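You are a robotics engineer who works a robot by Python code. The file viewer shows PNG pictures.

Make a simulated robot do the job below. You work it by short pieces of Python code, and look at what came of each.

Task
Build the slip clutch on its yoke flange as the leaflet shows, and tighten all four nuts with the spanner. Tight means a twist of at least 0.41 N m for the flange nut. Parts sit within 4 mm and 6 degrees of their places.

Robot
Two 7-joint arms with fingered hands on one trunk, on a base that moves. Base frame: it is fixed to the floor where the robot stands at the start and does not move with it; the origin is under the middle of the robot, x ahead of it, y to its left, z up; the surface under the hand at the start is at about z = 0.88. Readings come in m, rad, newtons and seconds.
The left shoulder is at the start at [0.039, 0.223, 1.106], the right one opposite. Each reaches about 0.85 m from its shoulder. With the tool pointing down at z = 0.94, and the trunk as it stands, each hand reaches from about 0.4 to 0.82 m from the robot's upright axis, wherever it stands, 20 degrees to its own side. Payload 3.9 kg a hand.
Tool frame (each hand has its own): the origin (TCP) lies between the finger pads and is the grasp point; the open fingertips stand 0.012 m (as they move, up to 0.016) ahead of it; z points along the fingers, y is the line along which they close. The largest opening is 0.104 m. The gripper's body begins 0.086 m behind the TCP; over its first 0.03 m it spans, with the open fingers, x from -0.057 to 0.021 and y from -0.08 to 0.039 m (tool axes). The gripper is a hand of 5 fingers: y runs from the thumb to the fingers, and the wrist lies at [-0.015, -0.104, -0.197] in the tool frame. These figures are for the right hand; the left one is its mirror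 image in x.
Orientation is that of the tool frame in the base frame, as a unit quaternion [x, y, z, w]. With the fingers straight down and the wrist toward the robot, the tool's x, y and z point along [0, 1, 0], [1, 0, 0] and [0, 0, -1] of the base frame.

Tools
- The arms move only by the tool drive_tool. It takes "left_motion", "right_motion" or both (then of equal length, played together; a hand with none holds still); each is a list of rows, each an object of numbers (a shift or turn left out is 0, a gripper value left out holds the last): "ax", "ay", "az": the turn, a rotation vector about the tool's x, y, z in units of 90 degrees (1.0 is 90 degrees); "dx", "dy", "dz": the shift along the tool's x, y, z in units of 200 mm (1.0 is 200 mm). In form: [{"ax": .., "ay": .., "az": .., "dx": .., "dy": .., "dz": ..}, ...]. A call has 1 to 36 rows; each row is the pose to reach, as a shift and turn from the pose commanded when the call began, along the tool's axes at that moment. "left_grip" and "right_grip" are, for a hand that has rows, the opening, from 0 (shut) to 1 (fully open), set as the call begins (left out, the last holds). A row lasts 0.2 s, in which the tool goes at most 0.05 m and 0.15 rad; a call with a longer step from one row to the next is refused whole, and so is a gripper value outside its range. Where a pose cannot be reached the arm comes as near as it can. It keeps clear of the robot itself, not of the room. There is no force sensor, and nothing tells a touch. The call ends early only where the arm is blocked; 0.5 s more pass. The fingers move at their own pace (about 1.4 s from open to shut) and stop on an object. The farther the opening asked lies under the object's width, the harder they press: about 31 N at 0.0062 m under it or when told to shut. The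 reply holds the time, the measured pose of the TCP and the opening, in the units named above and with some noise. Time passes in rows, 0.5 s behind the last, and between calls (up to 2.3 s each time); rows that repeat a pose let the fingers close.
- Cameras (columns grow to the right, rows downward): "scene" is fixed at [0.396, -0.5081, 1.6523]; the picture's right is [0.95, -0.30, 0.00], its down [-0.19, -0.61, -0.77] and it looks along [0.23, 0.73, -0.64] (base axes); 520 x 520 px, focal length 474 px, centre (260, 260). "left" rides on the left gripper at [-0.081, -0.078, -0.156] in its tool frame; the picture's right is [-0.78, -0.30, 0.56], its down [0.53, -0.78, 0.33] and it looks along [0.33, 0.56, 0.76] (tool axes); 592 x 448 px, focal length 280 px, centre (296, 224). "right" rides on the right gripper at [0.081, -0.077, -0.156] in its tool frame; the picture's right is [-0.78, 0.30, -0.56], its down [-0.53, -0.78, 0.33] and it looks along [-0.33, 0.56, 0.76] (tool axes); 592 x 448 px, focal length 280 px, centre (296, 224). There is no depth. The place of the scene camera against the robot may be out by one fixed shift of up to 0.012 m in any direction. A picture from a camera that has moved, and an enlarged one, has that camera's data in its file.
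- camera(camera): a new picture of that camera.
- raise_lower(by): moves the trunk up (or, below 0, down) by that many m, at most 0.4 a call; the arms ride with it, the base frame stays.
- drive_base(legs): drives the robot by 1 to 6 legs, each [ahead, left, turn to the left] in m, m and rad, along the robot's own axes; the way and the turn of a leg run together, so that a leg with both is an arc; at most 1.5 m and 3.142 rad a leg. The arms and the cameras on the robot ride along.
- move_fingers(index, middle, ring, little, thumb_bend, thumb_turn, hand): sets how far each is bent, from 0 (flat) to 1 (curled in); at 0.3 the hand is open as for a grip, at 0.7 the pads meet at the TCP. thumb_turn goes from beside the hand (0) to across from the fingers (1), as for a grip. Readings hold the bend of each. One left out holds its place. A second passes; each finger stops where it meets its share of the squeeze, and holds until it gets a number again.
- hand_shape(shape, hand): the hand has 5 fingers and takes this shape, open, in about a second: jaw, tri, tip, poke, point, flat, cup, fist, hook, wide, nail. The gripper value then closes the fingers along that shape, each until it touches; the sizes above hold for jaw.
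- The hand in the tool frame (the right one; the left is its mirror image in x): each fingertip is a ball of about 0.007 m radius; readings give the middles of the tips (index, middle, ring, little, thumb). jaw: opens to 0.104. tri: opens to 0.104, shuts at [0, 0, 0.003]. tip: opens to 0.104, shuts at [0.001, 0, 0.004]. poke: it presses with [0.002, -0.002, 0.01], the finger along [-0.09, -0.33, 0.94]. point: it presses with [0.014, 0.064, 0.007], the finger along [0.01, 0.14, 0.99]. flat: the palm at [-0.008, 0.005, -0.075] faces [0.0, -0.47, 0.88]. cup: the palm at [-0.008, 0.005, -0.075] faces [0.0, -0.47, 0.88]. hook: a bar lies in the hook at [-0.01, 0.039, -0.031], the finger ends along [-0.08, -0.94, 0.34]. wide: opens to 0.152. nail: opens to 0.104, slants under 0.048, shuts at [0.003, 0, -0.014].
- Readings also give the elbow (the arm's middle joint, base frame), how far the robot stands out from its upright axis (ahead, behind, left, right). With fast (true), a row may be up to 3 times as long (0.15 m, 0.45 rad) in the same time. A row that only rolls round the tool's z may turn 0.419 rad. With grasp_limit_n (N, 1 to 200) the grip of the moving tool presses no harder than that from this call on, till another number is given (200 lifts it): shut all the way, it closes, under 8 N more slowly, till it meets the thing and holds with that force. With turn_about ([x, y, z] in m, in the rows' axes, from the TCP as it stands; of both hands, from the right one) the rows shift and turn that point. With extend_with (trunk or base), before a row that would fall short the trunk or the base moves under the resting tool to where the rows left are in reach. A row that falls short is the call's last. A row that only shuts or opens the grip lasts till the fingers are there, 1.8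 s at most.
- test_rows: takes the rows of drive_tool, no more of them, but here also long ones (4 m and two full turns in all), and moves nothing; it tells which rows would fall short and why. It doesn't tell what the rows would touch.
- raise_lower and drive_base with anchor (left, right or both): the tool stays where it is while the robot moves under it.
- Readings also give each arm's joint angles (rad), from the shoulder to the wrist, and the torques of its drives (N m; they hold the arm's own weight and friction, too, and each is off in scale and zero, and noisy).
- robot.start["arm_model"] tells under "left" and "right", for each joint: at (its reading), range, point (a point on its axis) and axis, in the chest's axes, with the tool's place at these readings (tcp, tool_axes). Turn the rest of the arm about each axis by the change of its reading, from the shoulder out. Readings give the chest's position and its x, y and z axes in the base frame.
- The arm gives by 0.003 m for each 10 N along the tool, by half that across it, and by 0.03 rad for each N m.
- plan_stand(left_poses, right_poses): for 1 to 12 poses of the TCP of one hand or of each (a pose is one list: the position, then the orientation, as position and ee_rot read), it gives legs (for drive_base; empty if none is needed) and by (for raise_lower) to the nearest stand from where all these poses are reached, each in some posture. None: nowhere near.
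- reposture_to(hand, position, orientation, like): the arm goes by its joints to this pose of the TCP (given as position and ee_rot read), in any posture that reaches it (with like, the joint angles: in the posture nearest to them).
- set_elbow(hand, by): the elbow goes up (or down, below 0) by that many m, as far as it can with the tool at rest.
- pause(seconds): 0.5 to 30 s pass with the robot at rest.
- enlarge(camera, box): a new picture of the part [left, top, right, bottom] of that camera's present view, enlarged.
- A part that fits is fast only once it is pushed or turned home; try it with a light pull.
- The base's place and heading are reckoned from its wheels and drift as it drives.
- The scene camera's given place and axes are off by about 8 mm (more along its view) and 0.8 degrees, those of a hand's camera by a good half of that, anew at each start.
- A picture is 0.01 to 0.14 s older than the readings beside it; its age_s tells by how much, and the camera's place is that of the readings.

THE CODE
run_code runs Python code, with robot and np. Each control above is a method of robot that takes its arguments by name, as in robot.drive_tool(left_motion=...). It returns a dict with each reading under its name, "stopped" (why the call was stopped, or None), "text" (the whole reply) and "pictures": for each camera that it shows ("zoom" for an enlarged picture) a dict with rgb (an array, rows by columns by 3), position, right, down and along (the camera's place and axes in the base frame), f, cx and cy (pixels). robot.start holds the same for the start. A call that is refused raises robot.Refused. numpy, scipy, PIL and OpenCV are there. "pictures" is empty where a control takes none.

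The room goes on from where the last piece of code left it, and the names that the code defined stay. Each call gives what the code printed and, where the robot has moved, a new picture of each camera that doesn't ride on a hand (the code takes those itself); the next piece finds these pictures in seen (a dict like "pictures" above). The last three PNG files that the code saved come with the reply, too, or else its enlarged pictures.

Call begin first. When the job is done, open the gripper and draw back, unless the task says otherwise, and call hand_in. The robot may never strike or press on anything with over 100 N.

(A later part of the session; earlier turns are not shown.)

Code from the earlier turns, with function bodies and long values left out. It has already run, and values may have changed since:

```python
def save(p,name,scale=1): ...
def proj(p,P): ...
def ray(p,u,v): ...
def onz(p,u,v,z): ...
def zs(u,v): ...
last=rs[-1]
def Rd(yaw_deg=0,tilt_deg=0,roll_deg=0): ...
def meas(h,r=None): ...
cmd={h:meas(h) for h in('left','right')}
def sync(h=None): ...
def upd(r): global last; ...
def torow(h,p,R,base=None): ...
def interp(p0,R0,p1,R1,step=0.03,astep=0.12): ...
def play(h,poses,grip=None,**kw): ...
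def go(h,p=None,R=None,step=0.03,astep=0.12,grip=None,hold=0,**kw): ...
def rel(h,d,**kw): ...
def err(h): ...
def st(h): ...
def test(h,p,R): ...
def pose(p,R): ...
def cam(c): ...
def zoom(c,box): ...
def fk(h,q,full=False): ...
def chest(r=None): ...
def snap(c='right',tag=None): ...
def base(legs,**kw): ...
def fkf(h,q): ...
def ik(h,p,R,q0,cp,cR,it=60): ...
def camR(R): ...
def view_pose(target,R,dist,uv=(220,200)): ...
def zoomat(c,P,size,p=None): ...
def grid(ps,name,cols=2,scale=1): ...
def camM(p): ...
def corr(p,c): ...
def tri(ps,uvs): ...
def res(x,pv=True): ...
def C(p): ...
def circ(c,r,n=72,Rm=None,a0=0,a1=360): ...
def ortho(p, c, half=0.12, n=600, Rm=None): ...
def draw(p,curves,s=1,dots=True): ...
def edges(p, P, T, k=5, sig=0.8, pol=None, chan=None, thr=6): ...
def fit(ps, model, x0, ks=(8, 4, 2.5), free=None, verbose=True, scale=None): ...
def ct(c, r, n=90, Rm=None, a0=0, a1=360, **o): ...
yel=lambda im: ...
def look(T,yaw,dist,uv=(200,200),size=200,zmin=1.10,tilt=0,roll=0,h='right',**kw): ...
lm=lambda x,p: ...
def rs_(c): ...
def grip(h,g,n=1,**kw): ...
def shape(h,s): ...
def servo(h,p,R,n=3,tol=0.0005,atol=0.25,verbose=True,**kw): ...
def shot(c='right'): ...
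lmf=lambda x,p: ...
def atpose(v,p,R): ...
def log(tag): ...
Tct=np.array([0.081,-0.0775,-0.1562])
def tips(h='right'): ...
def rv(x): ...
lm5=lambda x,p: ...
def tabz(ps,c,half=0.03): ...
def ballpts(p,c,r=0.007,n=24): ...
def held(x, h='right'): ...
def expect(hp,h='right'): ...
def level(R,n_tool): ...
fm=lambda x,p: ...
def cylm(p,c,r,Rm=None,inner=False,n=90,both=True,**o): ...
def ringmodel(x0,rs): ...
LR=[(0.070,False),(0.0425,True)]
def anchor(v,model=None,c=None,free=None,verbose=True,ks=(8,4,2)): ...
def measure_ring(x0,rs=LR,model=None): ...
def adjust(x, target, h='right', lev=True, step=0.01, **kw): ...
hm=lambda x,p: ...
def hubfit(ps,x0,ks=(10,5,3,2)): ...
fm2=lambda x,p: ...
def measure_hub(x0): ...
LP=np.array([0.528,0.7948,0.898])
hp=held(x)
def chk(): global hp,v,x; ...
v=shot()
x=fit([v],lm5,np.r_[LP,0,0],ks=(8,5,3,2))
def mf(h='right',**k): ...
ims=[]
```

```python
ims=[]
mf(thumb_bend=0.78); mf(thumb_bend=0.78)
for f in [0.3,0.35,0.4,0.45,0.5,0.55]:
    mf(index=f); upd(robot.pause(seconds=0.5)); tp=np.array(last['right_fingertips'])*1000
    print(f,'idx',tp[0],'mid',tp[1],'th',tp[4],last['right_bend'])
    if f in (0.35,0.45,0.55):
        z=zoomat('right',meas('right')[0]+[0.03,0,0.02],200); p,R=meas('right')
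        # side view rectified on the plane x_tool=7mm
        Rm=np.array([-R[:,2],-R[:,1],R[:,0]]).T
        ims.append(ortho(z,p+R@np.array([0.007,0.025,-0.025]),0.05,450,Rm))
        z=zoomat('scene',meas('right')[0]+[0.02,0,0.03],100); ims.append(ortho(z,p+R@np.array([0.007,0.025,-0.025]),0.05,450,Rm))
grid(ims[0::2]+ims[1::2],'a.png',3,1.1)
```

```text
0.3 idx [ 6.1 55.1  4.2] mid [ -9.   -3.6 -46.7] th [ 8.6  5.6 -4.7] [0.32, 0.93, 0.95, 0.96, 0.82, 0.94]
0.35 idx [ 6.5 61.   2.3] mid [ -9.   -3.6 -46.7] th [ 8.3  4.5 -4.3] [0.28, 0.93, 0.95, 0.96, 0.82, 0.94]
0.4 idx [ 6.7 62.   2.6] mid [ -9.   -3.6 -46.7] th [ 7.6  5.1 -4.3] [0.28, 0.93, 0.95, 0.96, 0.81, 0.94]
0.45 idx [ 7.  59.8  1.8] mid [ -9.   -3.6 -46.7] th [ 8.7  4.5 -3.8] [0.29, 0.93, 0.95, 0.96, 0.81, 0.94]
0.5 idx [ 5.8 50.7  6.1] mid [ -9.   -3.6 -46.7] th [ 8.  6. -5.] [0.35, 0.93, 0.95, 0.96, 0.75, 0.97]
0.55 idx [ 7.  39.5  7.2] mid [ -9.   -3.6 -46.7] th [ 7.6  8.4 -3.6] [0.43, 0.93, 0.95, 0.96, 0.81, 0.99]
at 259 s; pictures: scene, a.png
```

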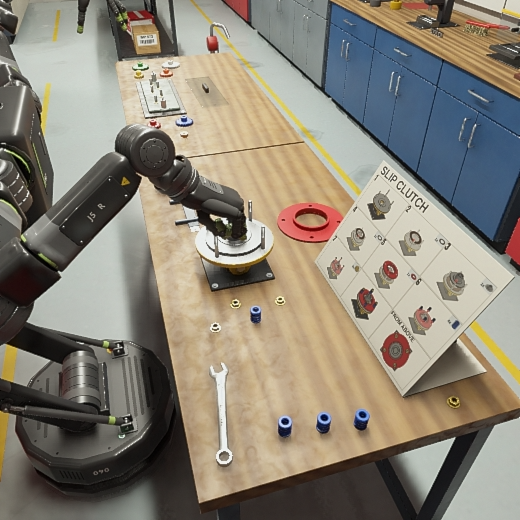

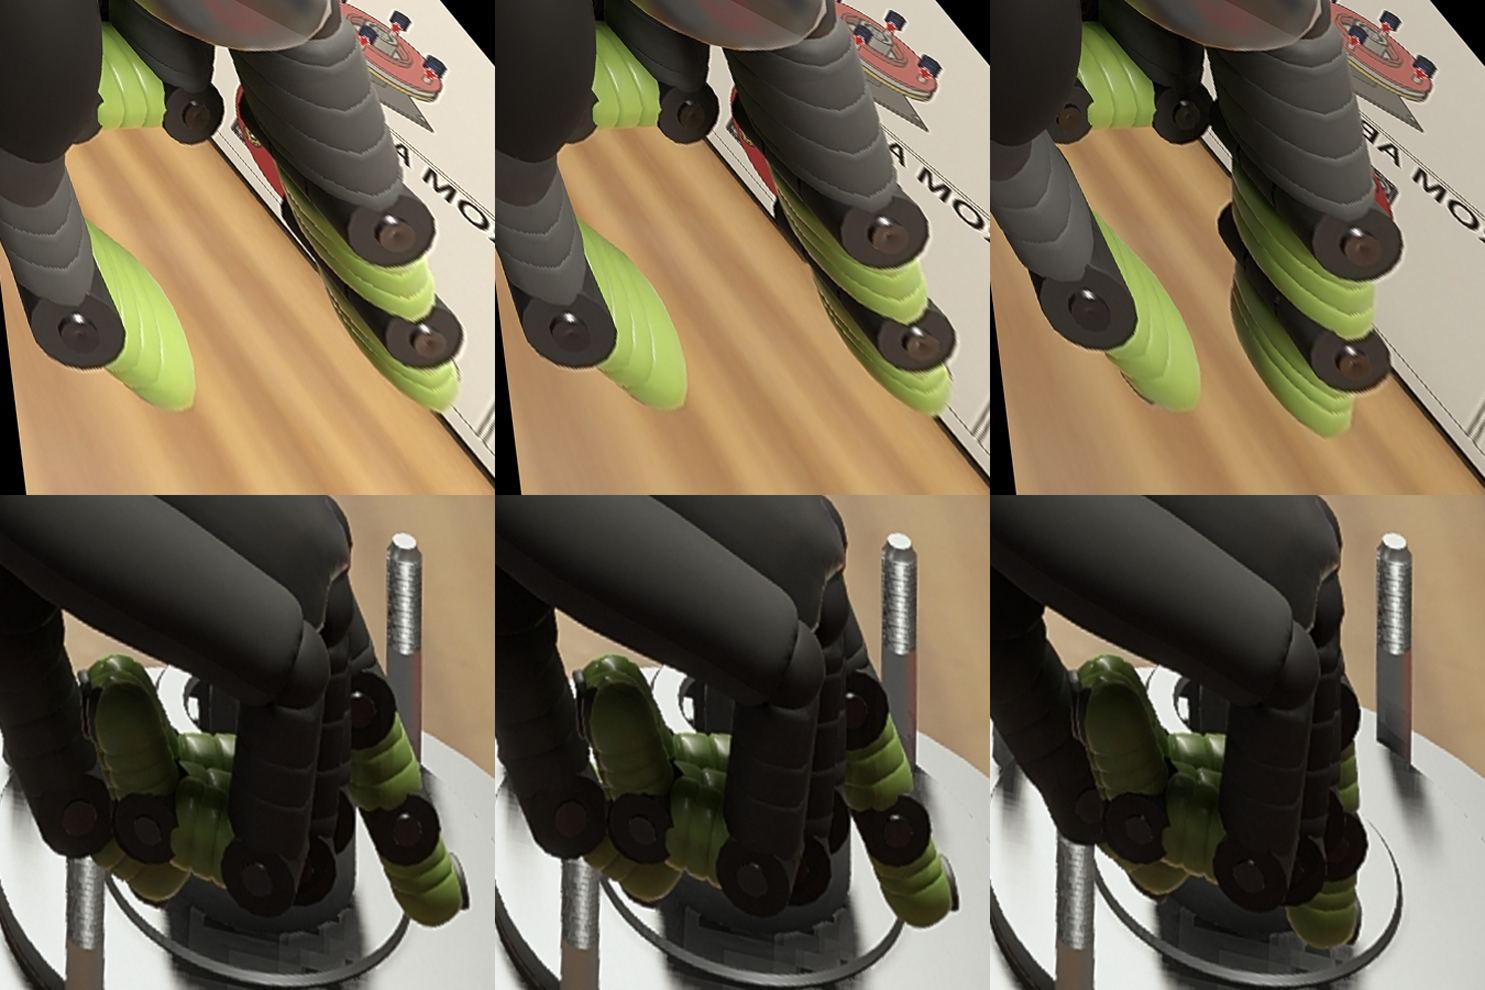

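```python
for t in [0.62,0.66,0.70,0.73,0.76,0.8,0.66]:
    mf(thumb_bend=t); upd(robot.pause(seconds=0.5)); tp=np.array(last['right_fingertips'])*1000
    print(t,'idx',tp[0],'mid',tp[1],'th',tp[4],last['right_bend'])
```

```text
0.62 idx [ 6.7 35.2  6.8] mid [ -9.   -3.6 -46.7] th [  4.8 -19.    4. ] [0.47, 0.93, 0.95, 0.96, 0.63, 0.98]
0.66 idx [ 6.7 35.2  6.8] mid [ -9.   -3.6 -46.7] th [  5.6 -14.5   3.9] [0.47, 0.93, 0.95, 0.96, 0.66, 0.98]
0.7 idx [ 6.7 35.2  6.8] mid [ -9.   -3.6 -46.7] th [ 6.1 -9.2  3.8] [0.47, 0.93, 0.95, 0.96, 0.73, 0.99]
0.73 idx [ 6.7 35.2  6.8] mid [ -9.   -3.6 -46.7] th [ 7.5 -3.3  1. ] [0.47, 0.93, 0.95, 0.96, 0.74, 0.99]
0.76 idx [ 6.7 35.2  6.8] mid [ -9.   -3.6 -46.7] th [ 7.9  2.9 -1.2] [0.47, 0.93, 0.95, 0.96, 0.76, 0.99]
0.8 idx [ 6.7 35.2  6.8] mid [ -9.   -3.6 -46.7] th [ 9.   9.9 -5. ] [0.47, 0.93, 0.95, 0.96, 0.8, 0.99]
0.66 idx [ 6.7 35.2  6.8] mid [ -9.   -3.6 -46.7] th [  6.  -13.8   3.4] [0.47, 0.93, 0.95, 0.96, 0.66, 0.98]
at 269 s; pictures: scene
```

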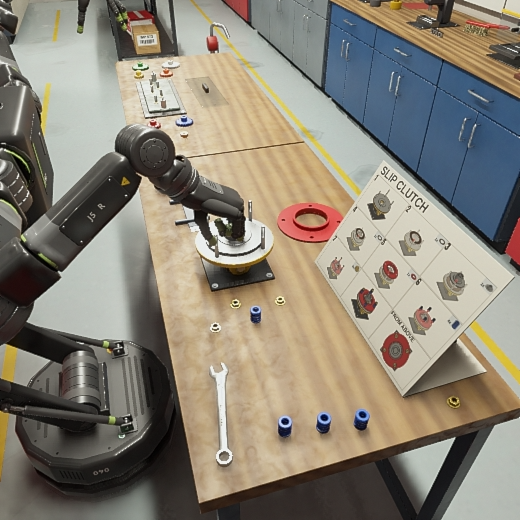

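```python
LP=np.array([0.5277,0.7958,0.898])
go('right',[0.50,0.50,1.13],Rd(10,-8.6))
R=Rd(10,-8.6); dirn=np.array([np.cos(np.radians(10)),np.sin(np.radians(10)),0])
it=np.array([0.0067,0.0352,0.0068])
g=LP-dirn*0.0333; g[2]=0.8965
print(test('right',g-R@it,R)[:300])
go('right',g-R@it+[0,0,0.10],R); go('right',g-R@it+[0,0,0.02],R,step=0.02); st('right')
v=shot(); x=fit([v],lmf,LP,ks=(5,3,2)); pc=v['position']-cmd['right'][1]@Tct; print('tip rel ring',pc+R@it-x,'want',g-LP, tips()[[0,4]]-x)
grid([draw(v,[circ(x,0.07),tips()]),zoomat('scene',g,70)],'a.png',2,1.3)
```

```text
every row is in reach
right fingertips at the last pose, as now bent (base frame): [[0.494, 0.788, 0.896], [0.451, 0.766, 0.944], [0.449, 0.749, 0.951], [0.449, 0.738, 0.958], [0.446, 0.78, 0.892]]
right p [0.4628 0.7758 0.917 ] err mm [ 2.  -1.4 -1. ] deg [ 0.15 -0.1   0.02] w 0.0343 q [ 1.34 -0.29 -1.7   1.69  0.54 -1.74  1.76] t 277.4
fit [0.5279 0.7964 0.8982] n 139 med res 0.27
tip rel ring [-0.0308 -0.0078  0.0175] want [-0.0328 -0.0058 -0.0015] [[-0.031  -0.0078  0.0175]
 [-0.079  -0.017   0.0134]]
at 277 s; pictures: scene, a.png
```

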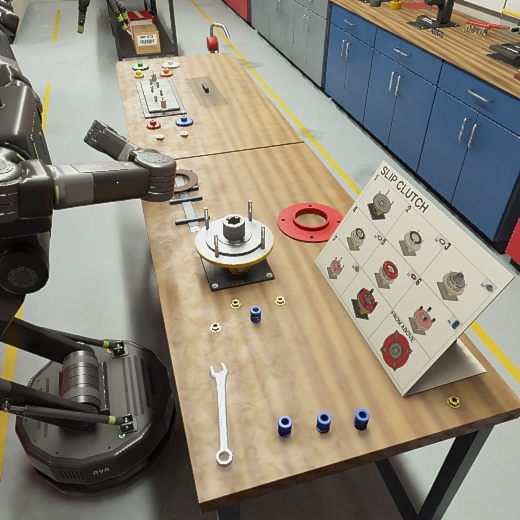

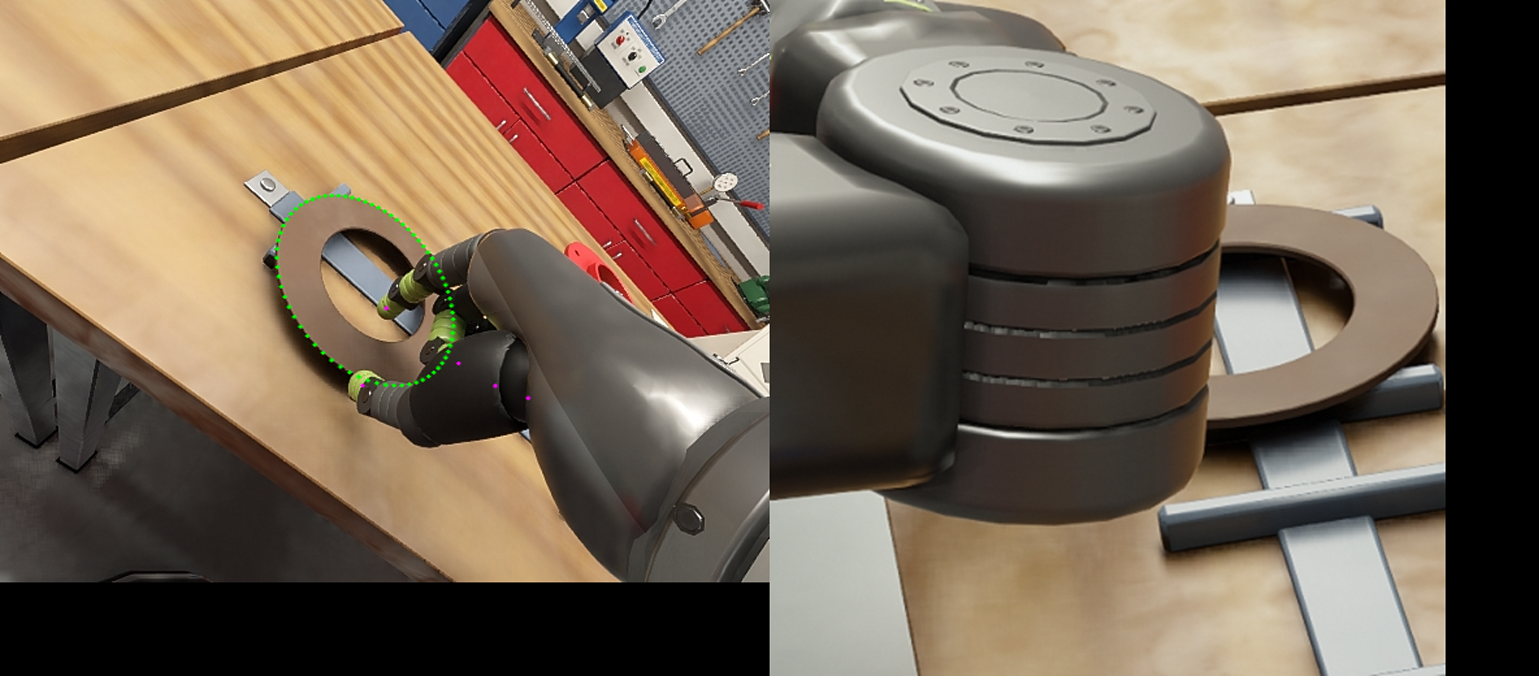

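```python
rel('right',[-0.0015,0.0018,-0.0195],step=0.005); st('right')
v=shot(); x=fit([v],lmf,LP,ks=(5,3,2)); print(tips()[[0,4]]-x)
mf(thumb_bend=0.82); upd(robot.pause(seconds=1)); print(last['right_bend'])
hp=held(np.r_[x,0,0]); chk(); print(tips()[[0,4]]-x[:3]); a=zoomat('right',meas('right')[0]+[0.03,0,0],200)
rel('right',[0,0,0.012],step=0.004); chk(); upd(robot.pause(seconds=3)); chk();print(tips()[[0,4]]-x[:3])
grid([a,draw(v,[circ(x[:3],0.07,Rm=rv(x)),tips()])],'a.png',2,1.3)
```

```text
right p [0.4592 0.7777 0.8988] err mm [-0.1 -1.3  0.3] deg [ 0.15 -0.1   0.02] w 0.0343 q [ 1.2  -0.29 -1.66  1.67  0.4  -1.77  1.68] t 278.7
fit [0.5269 0.7956 0.8978] n 129 med res 0.25
[[-0.0336 -0.0051 -0.0004]
 [-0.0817 -0.0143 -0.0045]]
[0.4, 0.93, 0.95, 0.96, 0.83, 0.95]
right p [0.4595 0.7782 0.8985] err mm [ 0.2 -0.8  0. ] deg [ 0.06 -0.02  0.01] w 0.0213 q [ 1.2  -0.29 -1.66  1.67  0.4  -1.76  1.68] t 280.9
[0.5363 0.801  0.9008 0.0126 0.025 ] (array([0.0091, 0.0791, 0.0097]), array([-0.0157,  0.1723, -0.9849]))
[ 0.0072  0.0449  0.0045 -0.009  -0.0036 -0.0467 -0.0248 -0.0074 -0.0536  0.0076  0.0106 -0.0075]
[[-0.0337 -0.0079 -0.    ]
 [-0.0689 -0.0137  0.0067]]
right p [0.459  0.7792 0.9099] err mm [-0.3  0.2 -0.6] deg [ 0.06 -0.02  0.01] w 0.0212 q [ 1.22 -0.29 -1.64  1.68  0.41 -1.79  1.67] t 281.9
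[0.54   0.8035 0.9044 0.0167 0.1353] (array([0.0098, 0.0822, 0.0181]), array([-0.0389,  0.2772, -0.96  ]))
[ 0.0072  0.0449  0.0045 -0.009  -0.0036 -0.0467 -0.0248 -0.0074 -0.0536  0.0066  0.0124 -0.0086]
right p [0.459  0.7792 0.9096] err mm [-0.3  0.2 -0.9] deg [ 0.15 -0.1   0.02] w 0.0212 q [ 1.22 -0.29 -1.64  1.68  0.41 -1.79  1.67] t 284.9
[0.54   0.8034 0.9042 0.0196 0.1335] (array([0.0098, 0.0822, 0.0181]), array([-0.0401,  0.2765, -0.9602]))
[ 0.0072  0.0449  0.0045 -0.009  -0.0036 -0.0467 -0.0248 -0.0074 -0.0536  0.0066  0.0124 -0.0086]
[[-0.0379 -0.0093  0.0078]
 [-0.0714 -0.0159  0.0158]]
at 285 s; pictures: scene, a.png
```

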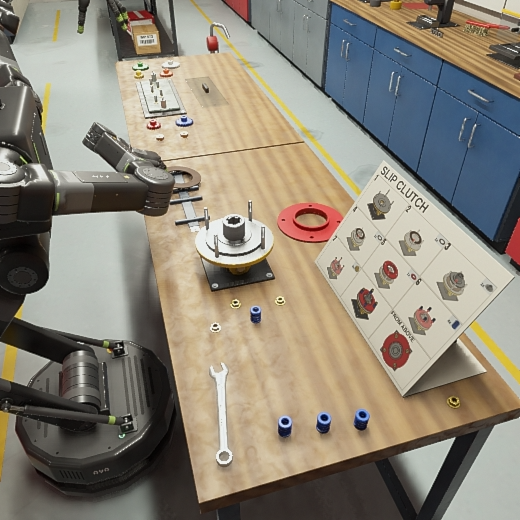

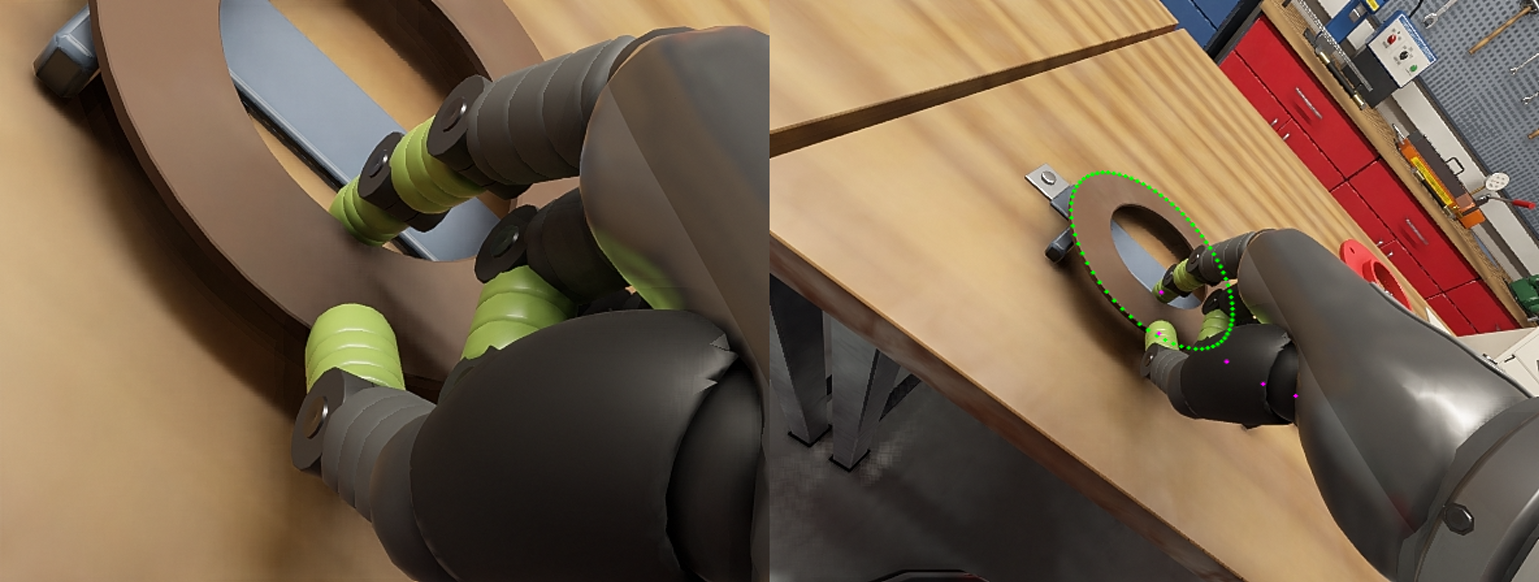

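```python
rel('right',[0,0,-0.010],step=0.004); mf(thumb_bend=0.66); upd(robot.pause(seconds=0.5)); print(np.array(last['right_fingertips'])[[0,4]])
rel('right',[0.003,0,0.025],step=0.008)
v=shot(); x=fit([v],ringmodel(np.r_[0.536,0.80,0.898,0,0],LR),np.r_[0.536,0.80,0.898,0,0],ks=(12,8,5,3,2)); print(np.array(last['right_fingertips'])[[0,4]])
grid([draw(v,[circ(x[:3],0.07,Rm=rv(x)),tips()]),zoomat('right',x[:3],200)],'a.png',2,1.3)
```

```text
[[ 0.0072  0.0454  0.0044]
 [ 0.0081 -0.0142  0.0033]]
fit [0.5372 0.8011 0.8987 0.0041 0.0007] n 148 med res 0.24
[[ 0.0072  0.0454  0.0044]
 [ 0.0081 -0.0142  0.0033]]
at 289 s; pictures: scene, a.png
```

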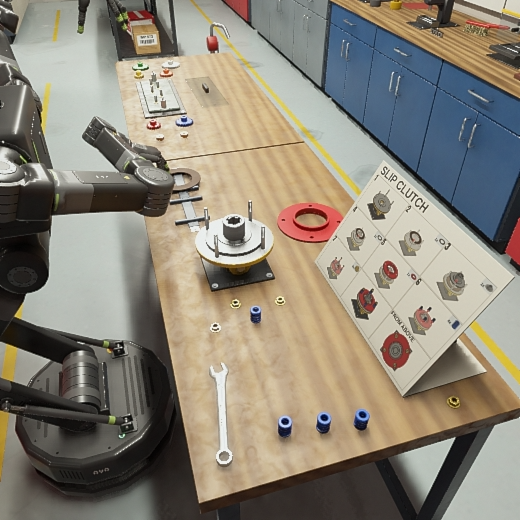

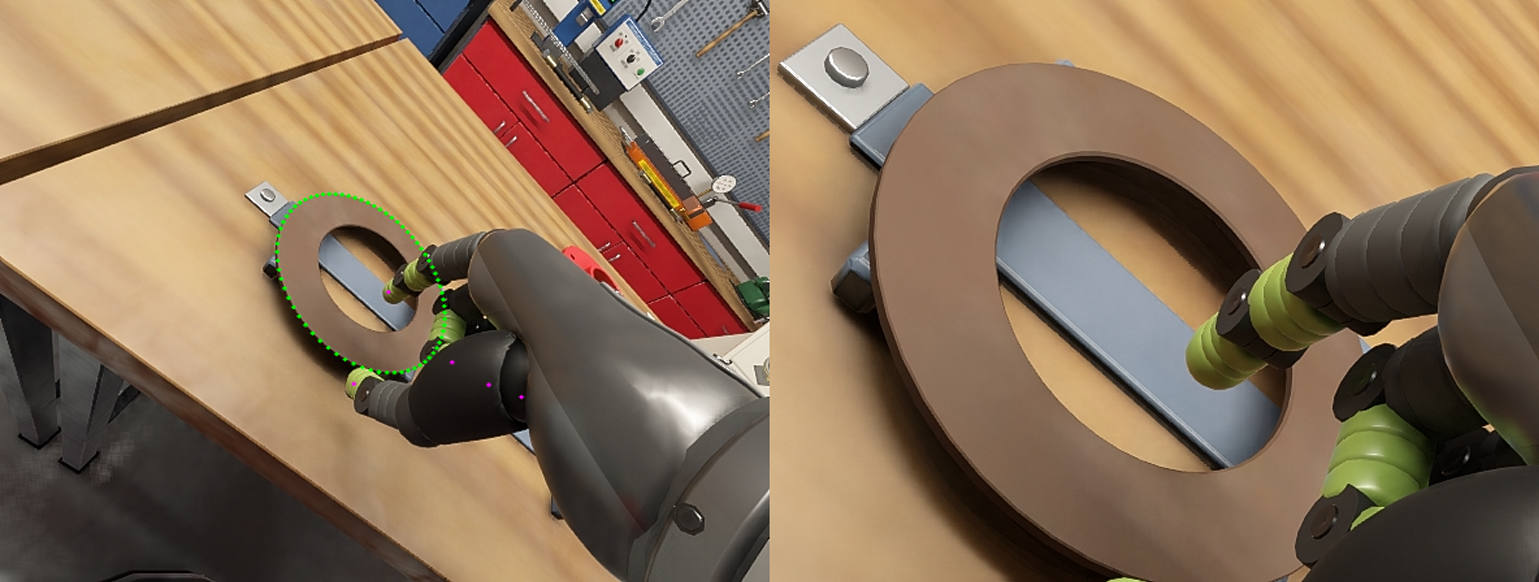

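```python
LP=np.array([0.5372,0.8011,0.898])
mf(thumb_bend=0.75,index=0.33); upd(robot.pause(seconds=1)); mf(thumb_bend=0.75);  print(np.array(last['right_fingertips'])[[0,4]],last['right_bend'])
upd(robot.pause(seconds=1)); print(np.array(last['right_fingertips'])[[0,4]],last['right_bend'])
```

```text
[[0.0068 0.0524 0.005 ]
 [0.0093 0.0008 0.    ]] [0.34, 0.93, 0.95, 0.96, 0.77, 0.97]
[[0.0068 0.0524 0.005 ]
 [0.0093 0.0008 0.    ]] [0.34, 0.93, 0.95, 0.96, 0.77, 0.97]
at 293 s; pictures: scene
```

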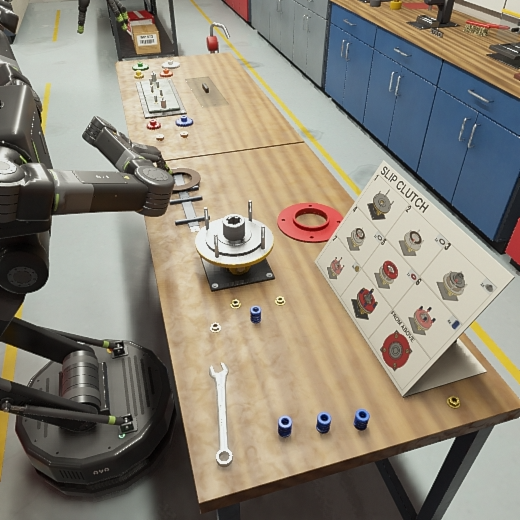

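```python
R=Rd(10,-9.5); az=np.radians(7.5); dirn=np.array([np.cos(az),np.sin(az),0]); tt=np.array([0.0085,0.0008,0])
g=LP-dirn*0.0795; g[2]=0.8955
go('right',g-R@tt+[0,0,0.02],R,step=0.01); st('right')
v=shot(); x=fit([v],lmf,LP,ks=(5,3,2)); pc=v['position']-cmd['right'][1]@Tct; d1=pc+R@tt-x; d2=meas('right')[0]+R@tt-x; print(d1,d2,'want',g-LP)
c=(g-LP)-(d1+d2)/2; c[:2]*=0.7
rel('right',c,step=0.005); st('right')
v=shot(); x=fit([v],lmf,LP,ks=(5,3,2)); print(tips()[[0,4]]-x)
mf(index=0.62); upd(robot.pause(seconds=1)); print(last['right_bend'])
hp=held(np.r_[x,0,0]); chk(); print(tips()[[0,4]]-x[:3]); a=zoomat('right',meas('right')[0]+[0.03,0,0],200)
grid([a,draw(v,[circ(x[:3],0.07,Rm=rv(x)),tips()])],'a.png',2,1.3)
```

```text
right p [0.4579 0.7823 0.9149] err mm [-1.2  0.1 -0.5] deg [-0.08 -0.2   0.01] w 0.0369 q [ 1.18 -0.3  -1.62  1.68  0.36 -1.81  1.64] t 293.5
fit [0.5373 0.804  0.897 ] n 137 med res 0.26
[-0.0795 -0.0116  0.0165] [-0.0801 -0.0132  0.0181] want [-0.0788 -0.0104 -0.0025]
right p [0.4607 0.7833 0.8962] err mm [ 0.9 -0.4  0.6] deg [-0.09 -0.2   0.08] w 0.0373 q [ 1.14 -0.3  -1.64  1.65  0.32 -1.78  1.64] t 294.8
fit [0.5368 0.802  0.8999] n 135 med res 0.27
[[-0.0248 -0.0033  0.0005]
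 [-0.0769 -0.0094 -0.0036]]
[0.42, 0.93, 0.95, 0.96, 0.76, 0.99]
right p [0.4606 0.7832 0.8961] err mm [ 0.8 -0.5  0.5] deg [-0.09 -0.2   0.08] w 0.0231 q [ 1.14 -0.3  -1.64  1.65  0.32 -1.78  1.64] t 297.0
[0.5359 0.8012 0.8995 0.0067 0.0039] (array([0.0045, 0.0767, 0.0096]), array([-0.0094,  0.1707, -0.9853]))
[ 0.0073  0.0386  0.0074 -0.009  -0.0036 -0.0467 -0.0248 -0.0074 -0.0536  0.0073  0.0015 -0.0009]
[[-0.0378 -0.0039 -0.0043]
 [-0.0752 -0.0105 -0.0023]]
at 297 s; pictures: scene, a.png
```

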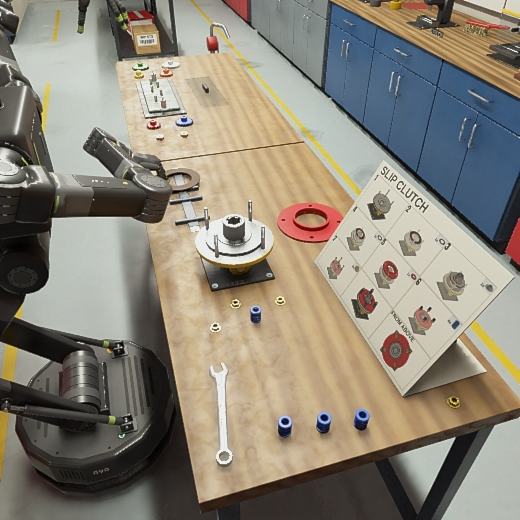

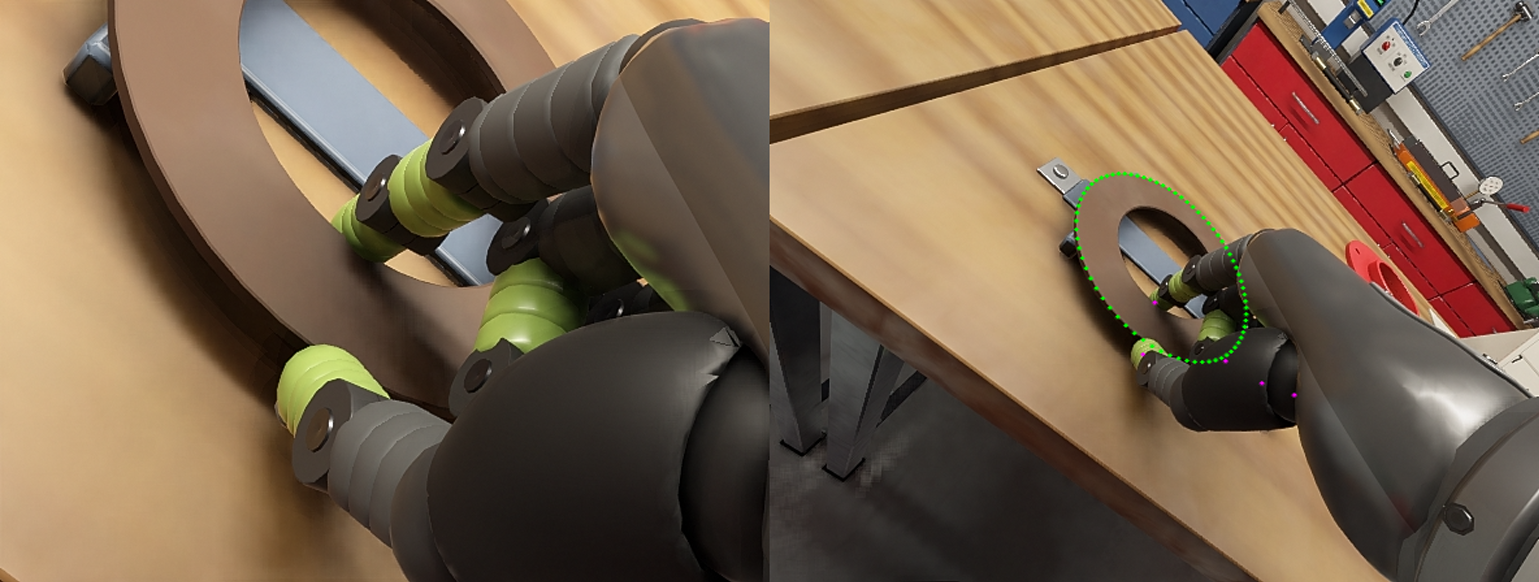

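```python
rel('right',[0,0,0.015],step=0.004); chk(); upd(robot.pause(seconds=3)); chk();print(tips()[[0,4]]-x[:3])
rel('right',[0,0,0.010],step=0.004); chk(); upd(robot.pause(seconds=3)); chk();print(tips()[[0,4]]-x[:3])
a=zoomat('right',meas('right')[0]+[0.03,0,0],200)
grid([a,draw(v,[circ(x[:3],0.07,Rm=rv(x)),tips()])],'a.png',2,1.3)
```

```text
right p [0.4598 0.7824 0.9112] err mm [ 0.  -1.3  0.6] deg [-0.09 -0.2   0.08] w 0.0238 q [ 1.16 -0.3  -1.61  1.67  0.34 -1.81  1.62] t 298.3
[0.5192 0.8056 0.9252 0.0696 0.0857] (array([ 0.0124,  0.064 , -0.0033]), array([-0.0854,  0.2381, -0.9675]))
[ 0.0074  0.0373  0.0065 -0.009  -0.0036 -0.0467 -0.0248 -0.0074 -0.0536  0.0046 -0.0013  0.0006]
right p [0.4597 0.7823 0.911 ] err mm [-0.1 -1.4  0.4] deg [-0.09 -0.2   0.08] w 0.0187 q [ 1.16 -0.3  -1.61  1.67  0.34 -1.81  1.62] t 301.3
[0.5146 0.8114 0.93   0.022  0.0844] (array([ 0.019 ,  0.0615, -0.0089]), array([-0.0385,  0.2455, -0.9686]))
[ 0.0072  0.0339  0.0069 -0.009  -0.0036 -0.0467 -0.0248 -0.0074 -0.0536  0.0048  0.0014 -0.0004]
[[-0.0221 -0.0159 -0.0202]
 [-0.0544 -0.0241 -0.0184]]
right p [0.4587 0.7818 0.9204] err mm [-1.1 -1.9 -0.2] deg [-0.09 -0.2   0.08] w 0.0187 q [ 1.17 -0.3  -1.59  1.68  0.35 -1.83  1.61] t 302.3
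[0.5145 0.8091 0.939  0.0785 0.1156] (array([ 0.0171,  0.062 , -0.0084]), array([-0.0993,  0.2647, -0.9592]))
[ 0.0072  0.0339  0.0069 -0.009  -0.0036 -0.0467 -0.0248 -0.0074 -0.0536  0.0048  0.0014 -0.0004]
right p [0.4587 0.782  0.9205] err mm [-1.1 -1.7 -0.1] deg [-0.09 -0.2   0.08] w 0.0187 q [ 1.17 -0.3  -1.59  1.68  0.35 -1.83  1.61] t 305.3
[0.5167 0.8073 0.935  0.0264 0.1412] (array([ 0.0147,  0.0631, -0.004 ]), array([-0.0526,  0.2984, -0.953 ]))
[ 0.0072  0.0339  0.0069 -0.009  -0.0036 -0.0467 -0.0248 -0.0074 -0.0536  0.0048  0.0014 -0.0004]
[[-0.0252 -0.0122 -0.0156]
 [-0.0576 -0.0204 -0.0139]]
at 305 s; pictures: scene, a.png
```

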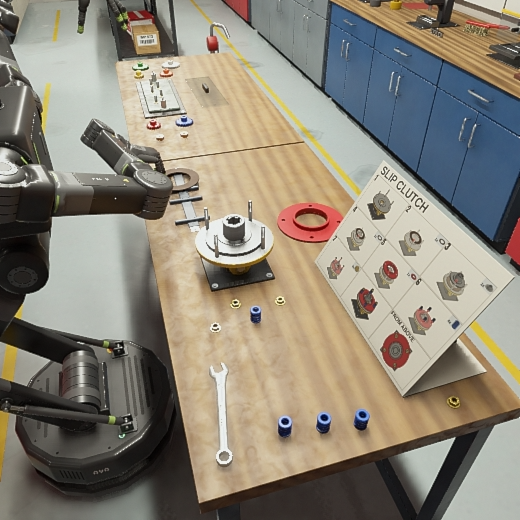

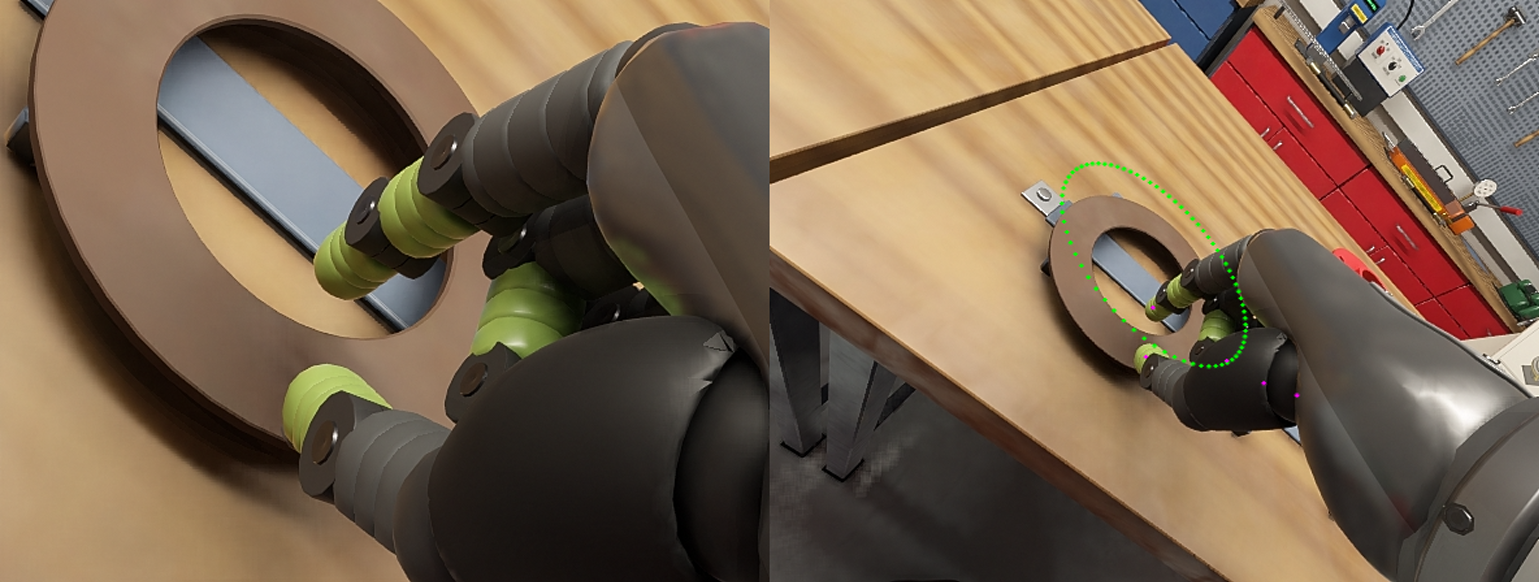

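```python
v=shot(); x0=np.r_[0.535,0.80,0.898,0,0]; x=fit([v],ringmodel(x0,LR),x0,ks=(14,10,8,5,3,2))
LP=np.r_[x[:2],0.8985]
play('right',[cmd['right']],grasp_limit_n=30)
print(np.array(last['right_fingertips'])[[0,4]],last['right_bend'])
mf(thumb_bend=0.74,index=0.33); upd(robot.pause(seconds=1)); mf(thumb_bend=0.74);  print(np.array(last['right_fingertips'])[[0,4]],last['right_bend'])
grid([draw(v,[circ(x[:3],0.07,Rm=rv(x)),tips()])],'a.png',1,1.3)
```

```text
fit [0.5323 0.8015 0.897  0.0082 0.0017] n 139 med res 0.21
[[ 0.0072  0.0339  0.0069]
 [ 0.0048  0.0014 -0.0004]] [0.46, 0.93, 0.95, 0.96, 0.76, 1.0]
[[ 0.0053  0.0553  0.0036]
 [ 0.0034 -0.0012  0.0016]] [0.32, 0.93, 0.95, 0.96, 0.76, 1.0]
at 308 s; pictures: scene, a.png
```

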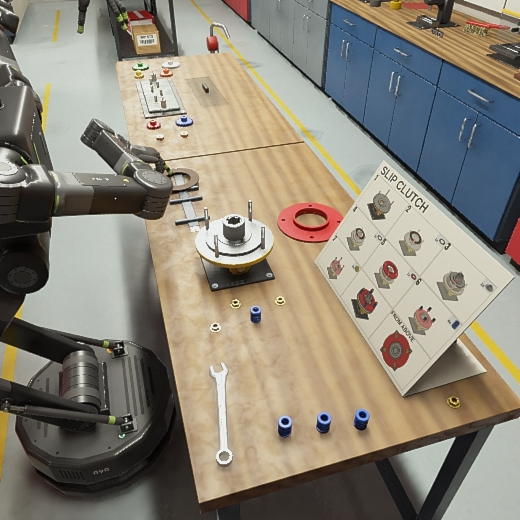

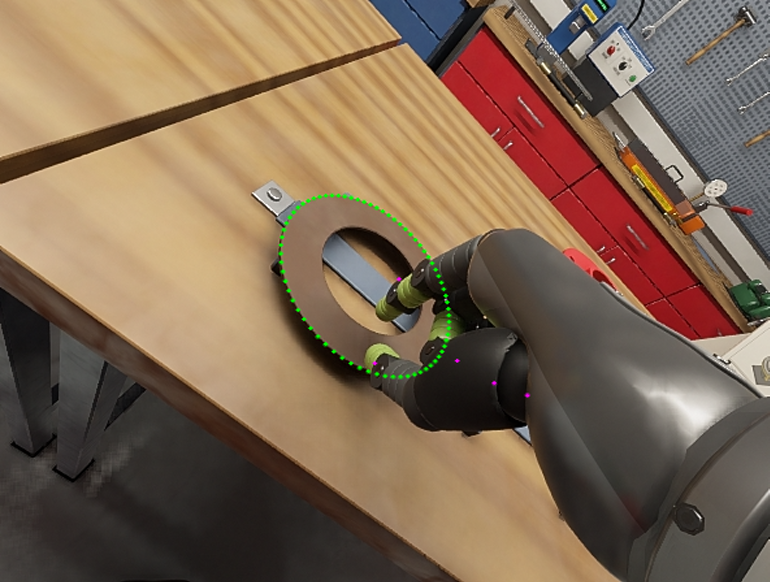

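```python
R=Rd(10,-8.0); az=np.radians(14); dirn=np.array([np.cos(az),np.sin(az),0]); tt=np.array([0.0038,-0.0012,0.0014])
g=LP-dirn*0.0795; g[2]=0.896
go('right',g-R@tt+[0,0,0.02],R,step=0.01); st('right')
v=shot(); x=fit([v],lmf,LP,ks=(5,3,2)); pc=v['position']-cmd['right'][1]@Tct; d1=pc+R@tt-x; d2=meas('right')[0]+R@tt-x; print(d1,d2,'want',g-LP)
c=(g-LP)-(d1+d2)/2; c[:2]*=0.7; c[2]=(c[2]-0.02)/2
rel('right',c,step=0.005); st('right')
v=shot(); x=fit([v],lmf,LP,ks=(5,3,2)); print(tips()[[0,4]]-x)
mf(index=0.8); upd(robot.pause(seconds=1)); print(last['right_bend'])
hp=held(np.r_[x,0,0]); chk(); print(tips()[[0,4]]-x[:3]); a=zoomat('right',meas('right')[0]+[0.03,0,0],200)
grid([a,draw(v,[circ(x[:3],0.07,Rm=rv(x)),tips()])],'a.png',2,1.3)
```

```text
right p [0.4572 0.7792 0.9197] err mm [0.4 0.5 2.1] deg [-0.1  -0.39 -0.01] w 0.0415 q [ 1.17 -0.3  -1.58  1.69  0.37 -1.83  1.6 ] t 309.1
fit [0.5322 0.8032 0.8994] n 143 med res 0.24
[-0.0784 -0.0208  0.0188] [-0.0766 -0.0204  0.0187] want [-0.0771 -0.0192 -0.0025]
right p [0.4573 0.7804 0.8976] err mm [0.3 0.7 0.7] deg [-0.1  -0.39 -0.01] w 0.0415 q [ 1.13 -0.29 -1.62  1.66  0.33 -1.79  1.61] t 310.7
fit [0.5329 0.8029 0.898 ] n 134 med res 0.25
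[[-0.0222 -0.0077  0.0041]
 [-0.0772 -0.0194 -0.0022]]
[0.48, 0.93, 0.95, 0.96, 0.75, 1.0]
right p [0.4561 0.7802 0.8974] err mm [-0.9  0.5  0.5] deg [-0.1  -0.39 -0.01] w 0.0212 q [ 1.13 -0.29 -1.62  1.66  0.33 -1.79  1.61] t 312.9
[ 0.5245  0.808   0.9036 -0.0036  0.1041] (array([0.0154, 0.0723, 0.0043]), array([-0.0173,  0.2467, -0.9689]))
[ 0.0107  0.0303  0.0083 -0.009  -0.0036 -0.0467 -0.0248 -0.0074 -0.0536 -0.0014 -0.0037  0.0002]
[[-0.0395 -0.0118 -0.0101]
 [-0.0717 -0.0298 -0.007 ]]
at 313 s; pictures: scene, a.png
```

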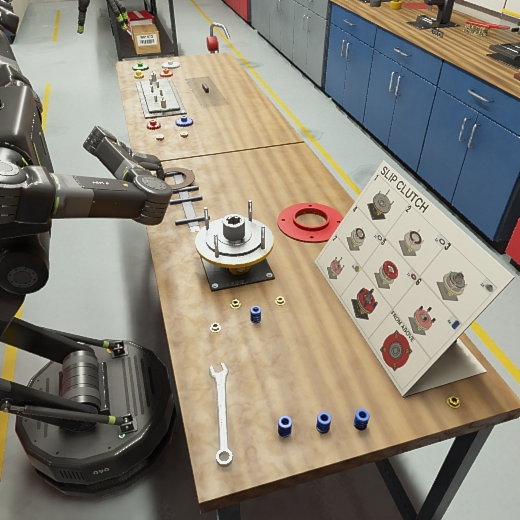

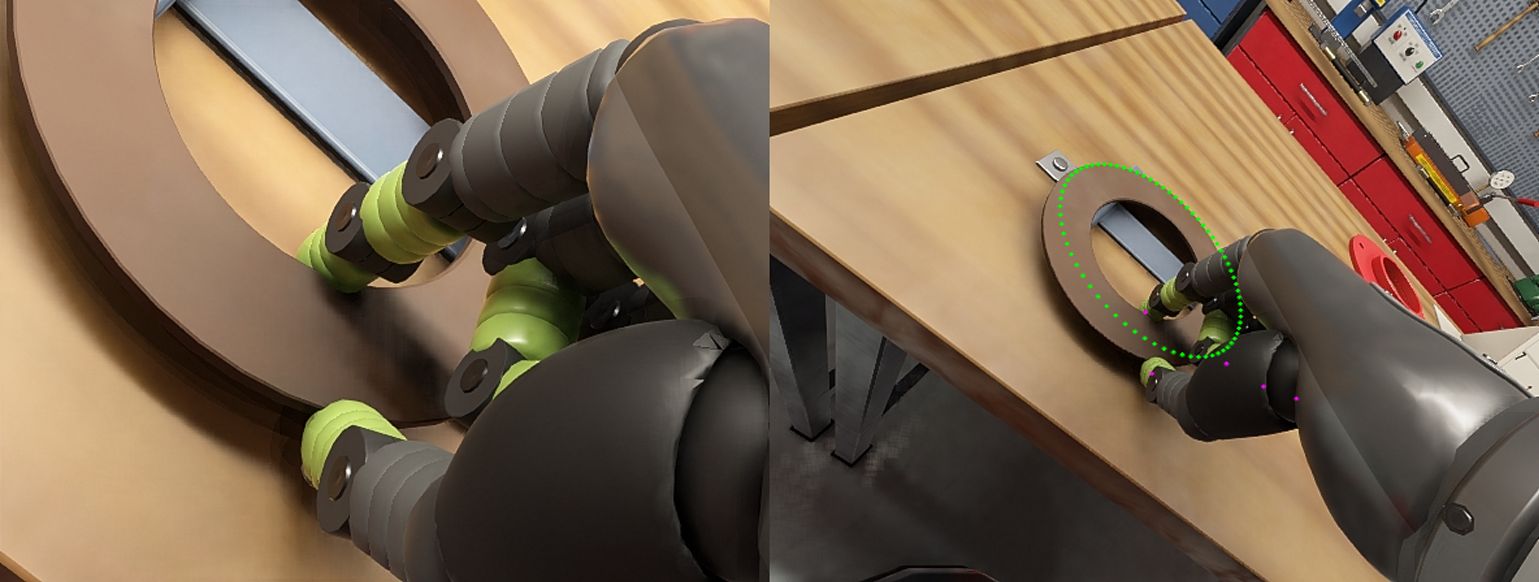

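```python
tp=tips(); d=tp[0]-tp[4]; d[2]=0; d/=np.linalg.norm(d); c0=(tp[0]+tp[4])/2+d*0.056; x0=np.r_[c0[:2],0.898,0,0]
x=fit([v],ringmodel(x0,LR),x0,ks=(12,8,5,3,2)); hp=held(x); print(tips()[[0,4]]-x[:3]); b=draw(v,[circ(x[:3],0.07,Rm=rv(x)),tips()])
rel('right',[0,0,0.006],step=0.003); chk(); rel('right',[0,0,0.008],step=0.003); chk(); upd(robot.pause(seconds=3)); chk();print(tips()[[0,4]]-x[:3])
a=zoomat('right',meas('right')[0]+[0.03,0,0],200)
grid([b,a,draw(v,[circ(x[:3],0.07,Rm=rv(x)),tips()])],'a.png',2,1.2)
```

```text
fit [ 0.5209  0.8114  0.8978  0.0078 -0.0015] n 131 med res 0.25
[[-0.036  -0.0153 -0.0043]
 [-0.0682 -0.0332 -0.0012]]
right p [0.4558 0.7801 0.9047] err mm [-1.2  0.4  1.8] deg [-0.12 -0.23  0.07] w 0.0212 q [ 1.14 -0.29 -1.61  1.67  0.34 -1.81  1.61] t 314.0
[ 0.5197  0.8131  0.9017 -0.0385  0.0286] (array([0.0213, 0.0676, 0.0127]), array([ 0.0302,  0.1771, -0.9837]))
[ 0.0107  0.0303  0.0083 -0.009  -0.0036 -0.0467 -0.0248 -0.0074 -0.0536 -0.0014 -0.0037  0.0002]
right p [0.457  0.7793 0.9109] err mm [-0.  -0.4 -0. ] deg [-0.12 -0.23  0.07] w 0.0214 q [ 1.15 -0.3  -1.59  1.68  0.35 -1.82  1.6 ] t 314.9
[ 0.5195  0.8123  0.9079 -0.073   0.042 ] (array([0.0216, 0.0662, 0.0125]), array([ 0.0618,  0.1957, -0.9787]))
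[ 0.0107  0.0303  0.0083 -0.009  -0.0036 -0.0467 -0.0248 -0.0074 -0.0536 -0.0014 -0.0037  0.0002]
right p [0.4571 0.7793 0.9108] err mm [ 0.1 -0.4 -0.1] deg [-0.12 -0.23  0.07] w 0.0214 q [ 1.15 -0.3  -1.59  1.68  0.35 -1.82  1.6 ] t 317.9
[ 0.5199  0.8125  0.9069 -0.0784  0.0478] (array([0.0217, 0.0664, 0.0135]), array([ 0.0661,  0.2022, -0.9771]))
[ 0.0107  0.0303  0.0083 -0.009  -0.0036 -0.0467 -0.0248 -0.0074 -0.0536 -0.0014 -0.0037  0.0002]
[[-0.0339 -0.0172  0.    ]
 [-0.0661 -0.0352  0.0032]]
at 318 s; pictures: scene, a.png
```

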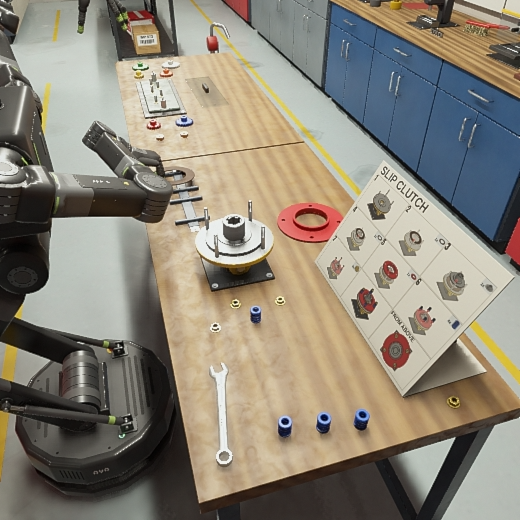

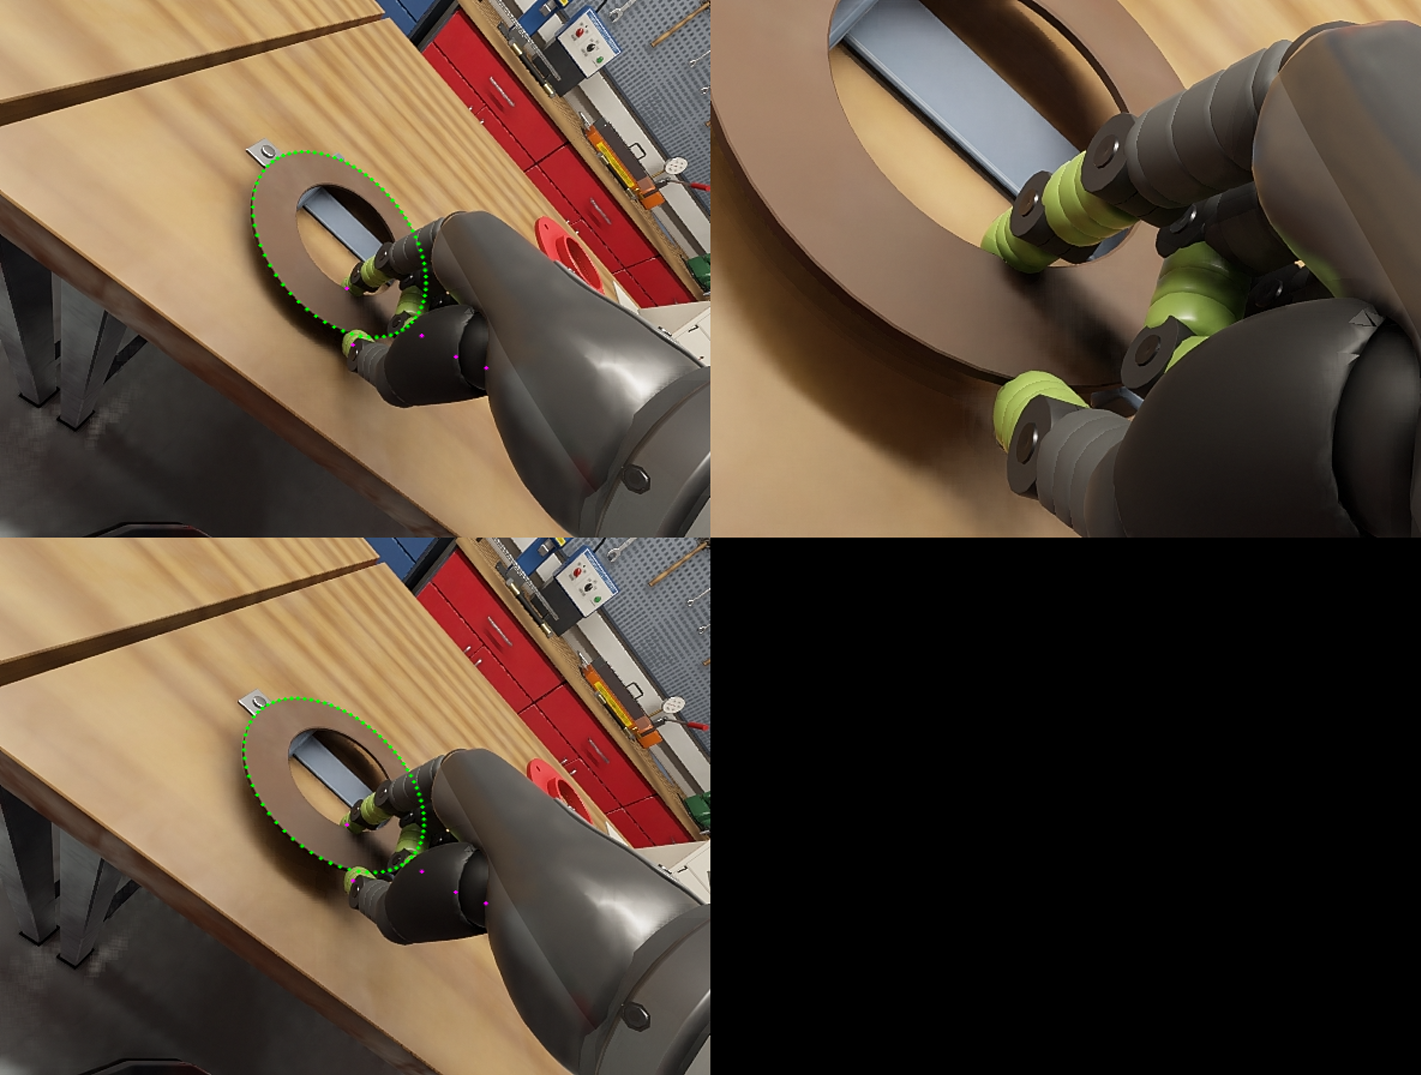

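```python
rel('right',[0,0,0.012],step=0.004); chk(); upd(robot.pause(seconds=8)); chk();print(tips()[[0,4]]-x[:3]); upd(robot.pause(seconds=8)); chk()
a=zoomat('right',meas('right')[0]+[0.03,0,0],200)
grid([a,draw(v,[circ(x[:3],0.07,Rm=rv(x)),tips()])],'a.png',2,1.2)
```

```text
right p [0.4561 0.7796 0.9226] err mm [-0.9 -0.1 -0.3] deg [-0.12 -0.23  0.07] w 0.0214 q [ 1.18 -0.3  -1.58  1.69  0.38 -1.84  1.6 ] t 318.8
[ 0.5182  0.8123  0.9187 -0.0774  0.0464] (array([0.0214, 0.0656, 0.0134]), array([ 0.0654,  0.2007, -0.9775]))
[ 0.0107  0.0303  0.0083 -0.009  -0.0036 -0.0467 -0.0248 -0.0074 -0.0536 -0.0014 -0.0037  0.0002]
right p [0.4561 0.7795 0.9223] err mm [-0.9 -0.2 -0.6] deg [-0.12 -0.23  0.07] w 0.0214 q [ 1.18 -0.3  -1.58  1.69  0.38 -1.84  1.6 ] t 326.8
[ 0.5181  0.8122  0.9185 -0.0784  0.0475] (array([0.0213, 0.0655, 0.0132]), array([ 0.0661,  0.2019, -0.9772]))
[ 0.0107  0.0303  0.0083 -0.009  -0.0036 -0.0467 -0.0248 -0.0074 -0.0536 -0.0014 -0.0037  0.0002]
[[-0.0332 -0.0167 -0.0001]
 [-0.0653 -0.0347  0.0031]]
right p [0.4561 0.7795 0.9223] err mm [-0.9 -0.2 -0.6] deg [-0.12 -0.23  0.07] w 0.0214 q [ 1.18 -0.3  -1.58  1.69  0.38 -1.84  1.6 ] t 334.8
[ 0.5181  0.8122  0.9184 -0.0797  0.0474] (array([0.0214, 0.0655, 0.0133]), array([ 0.0675,  0.202 , -0.9771]))
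[ 0.0107  0.0303  0.0083 -0.009  -0.0036 -0.0467 -0.0248 -0.0074 -0.0536 -0.0014 -0.0037  0.0002]
at 335 s; pictures: scene, a.png
```

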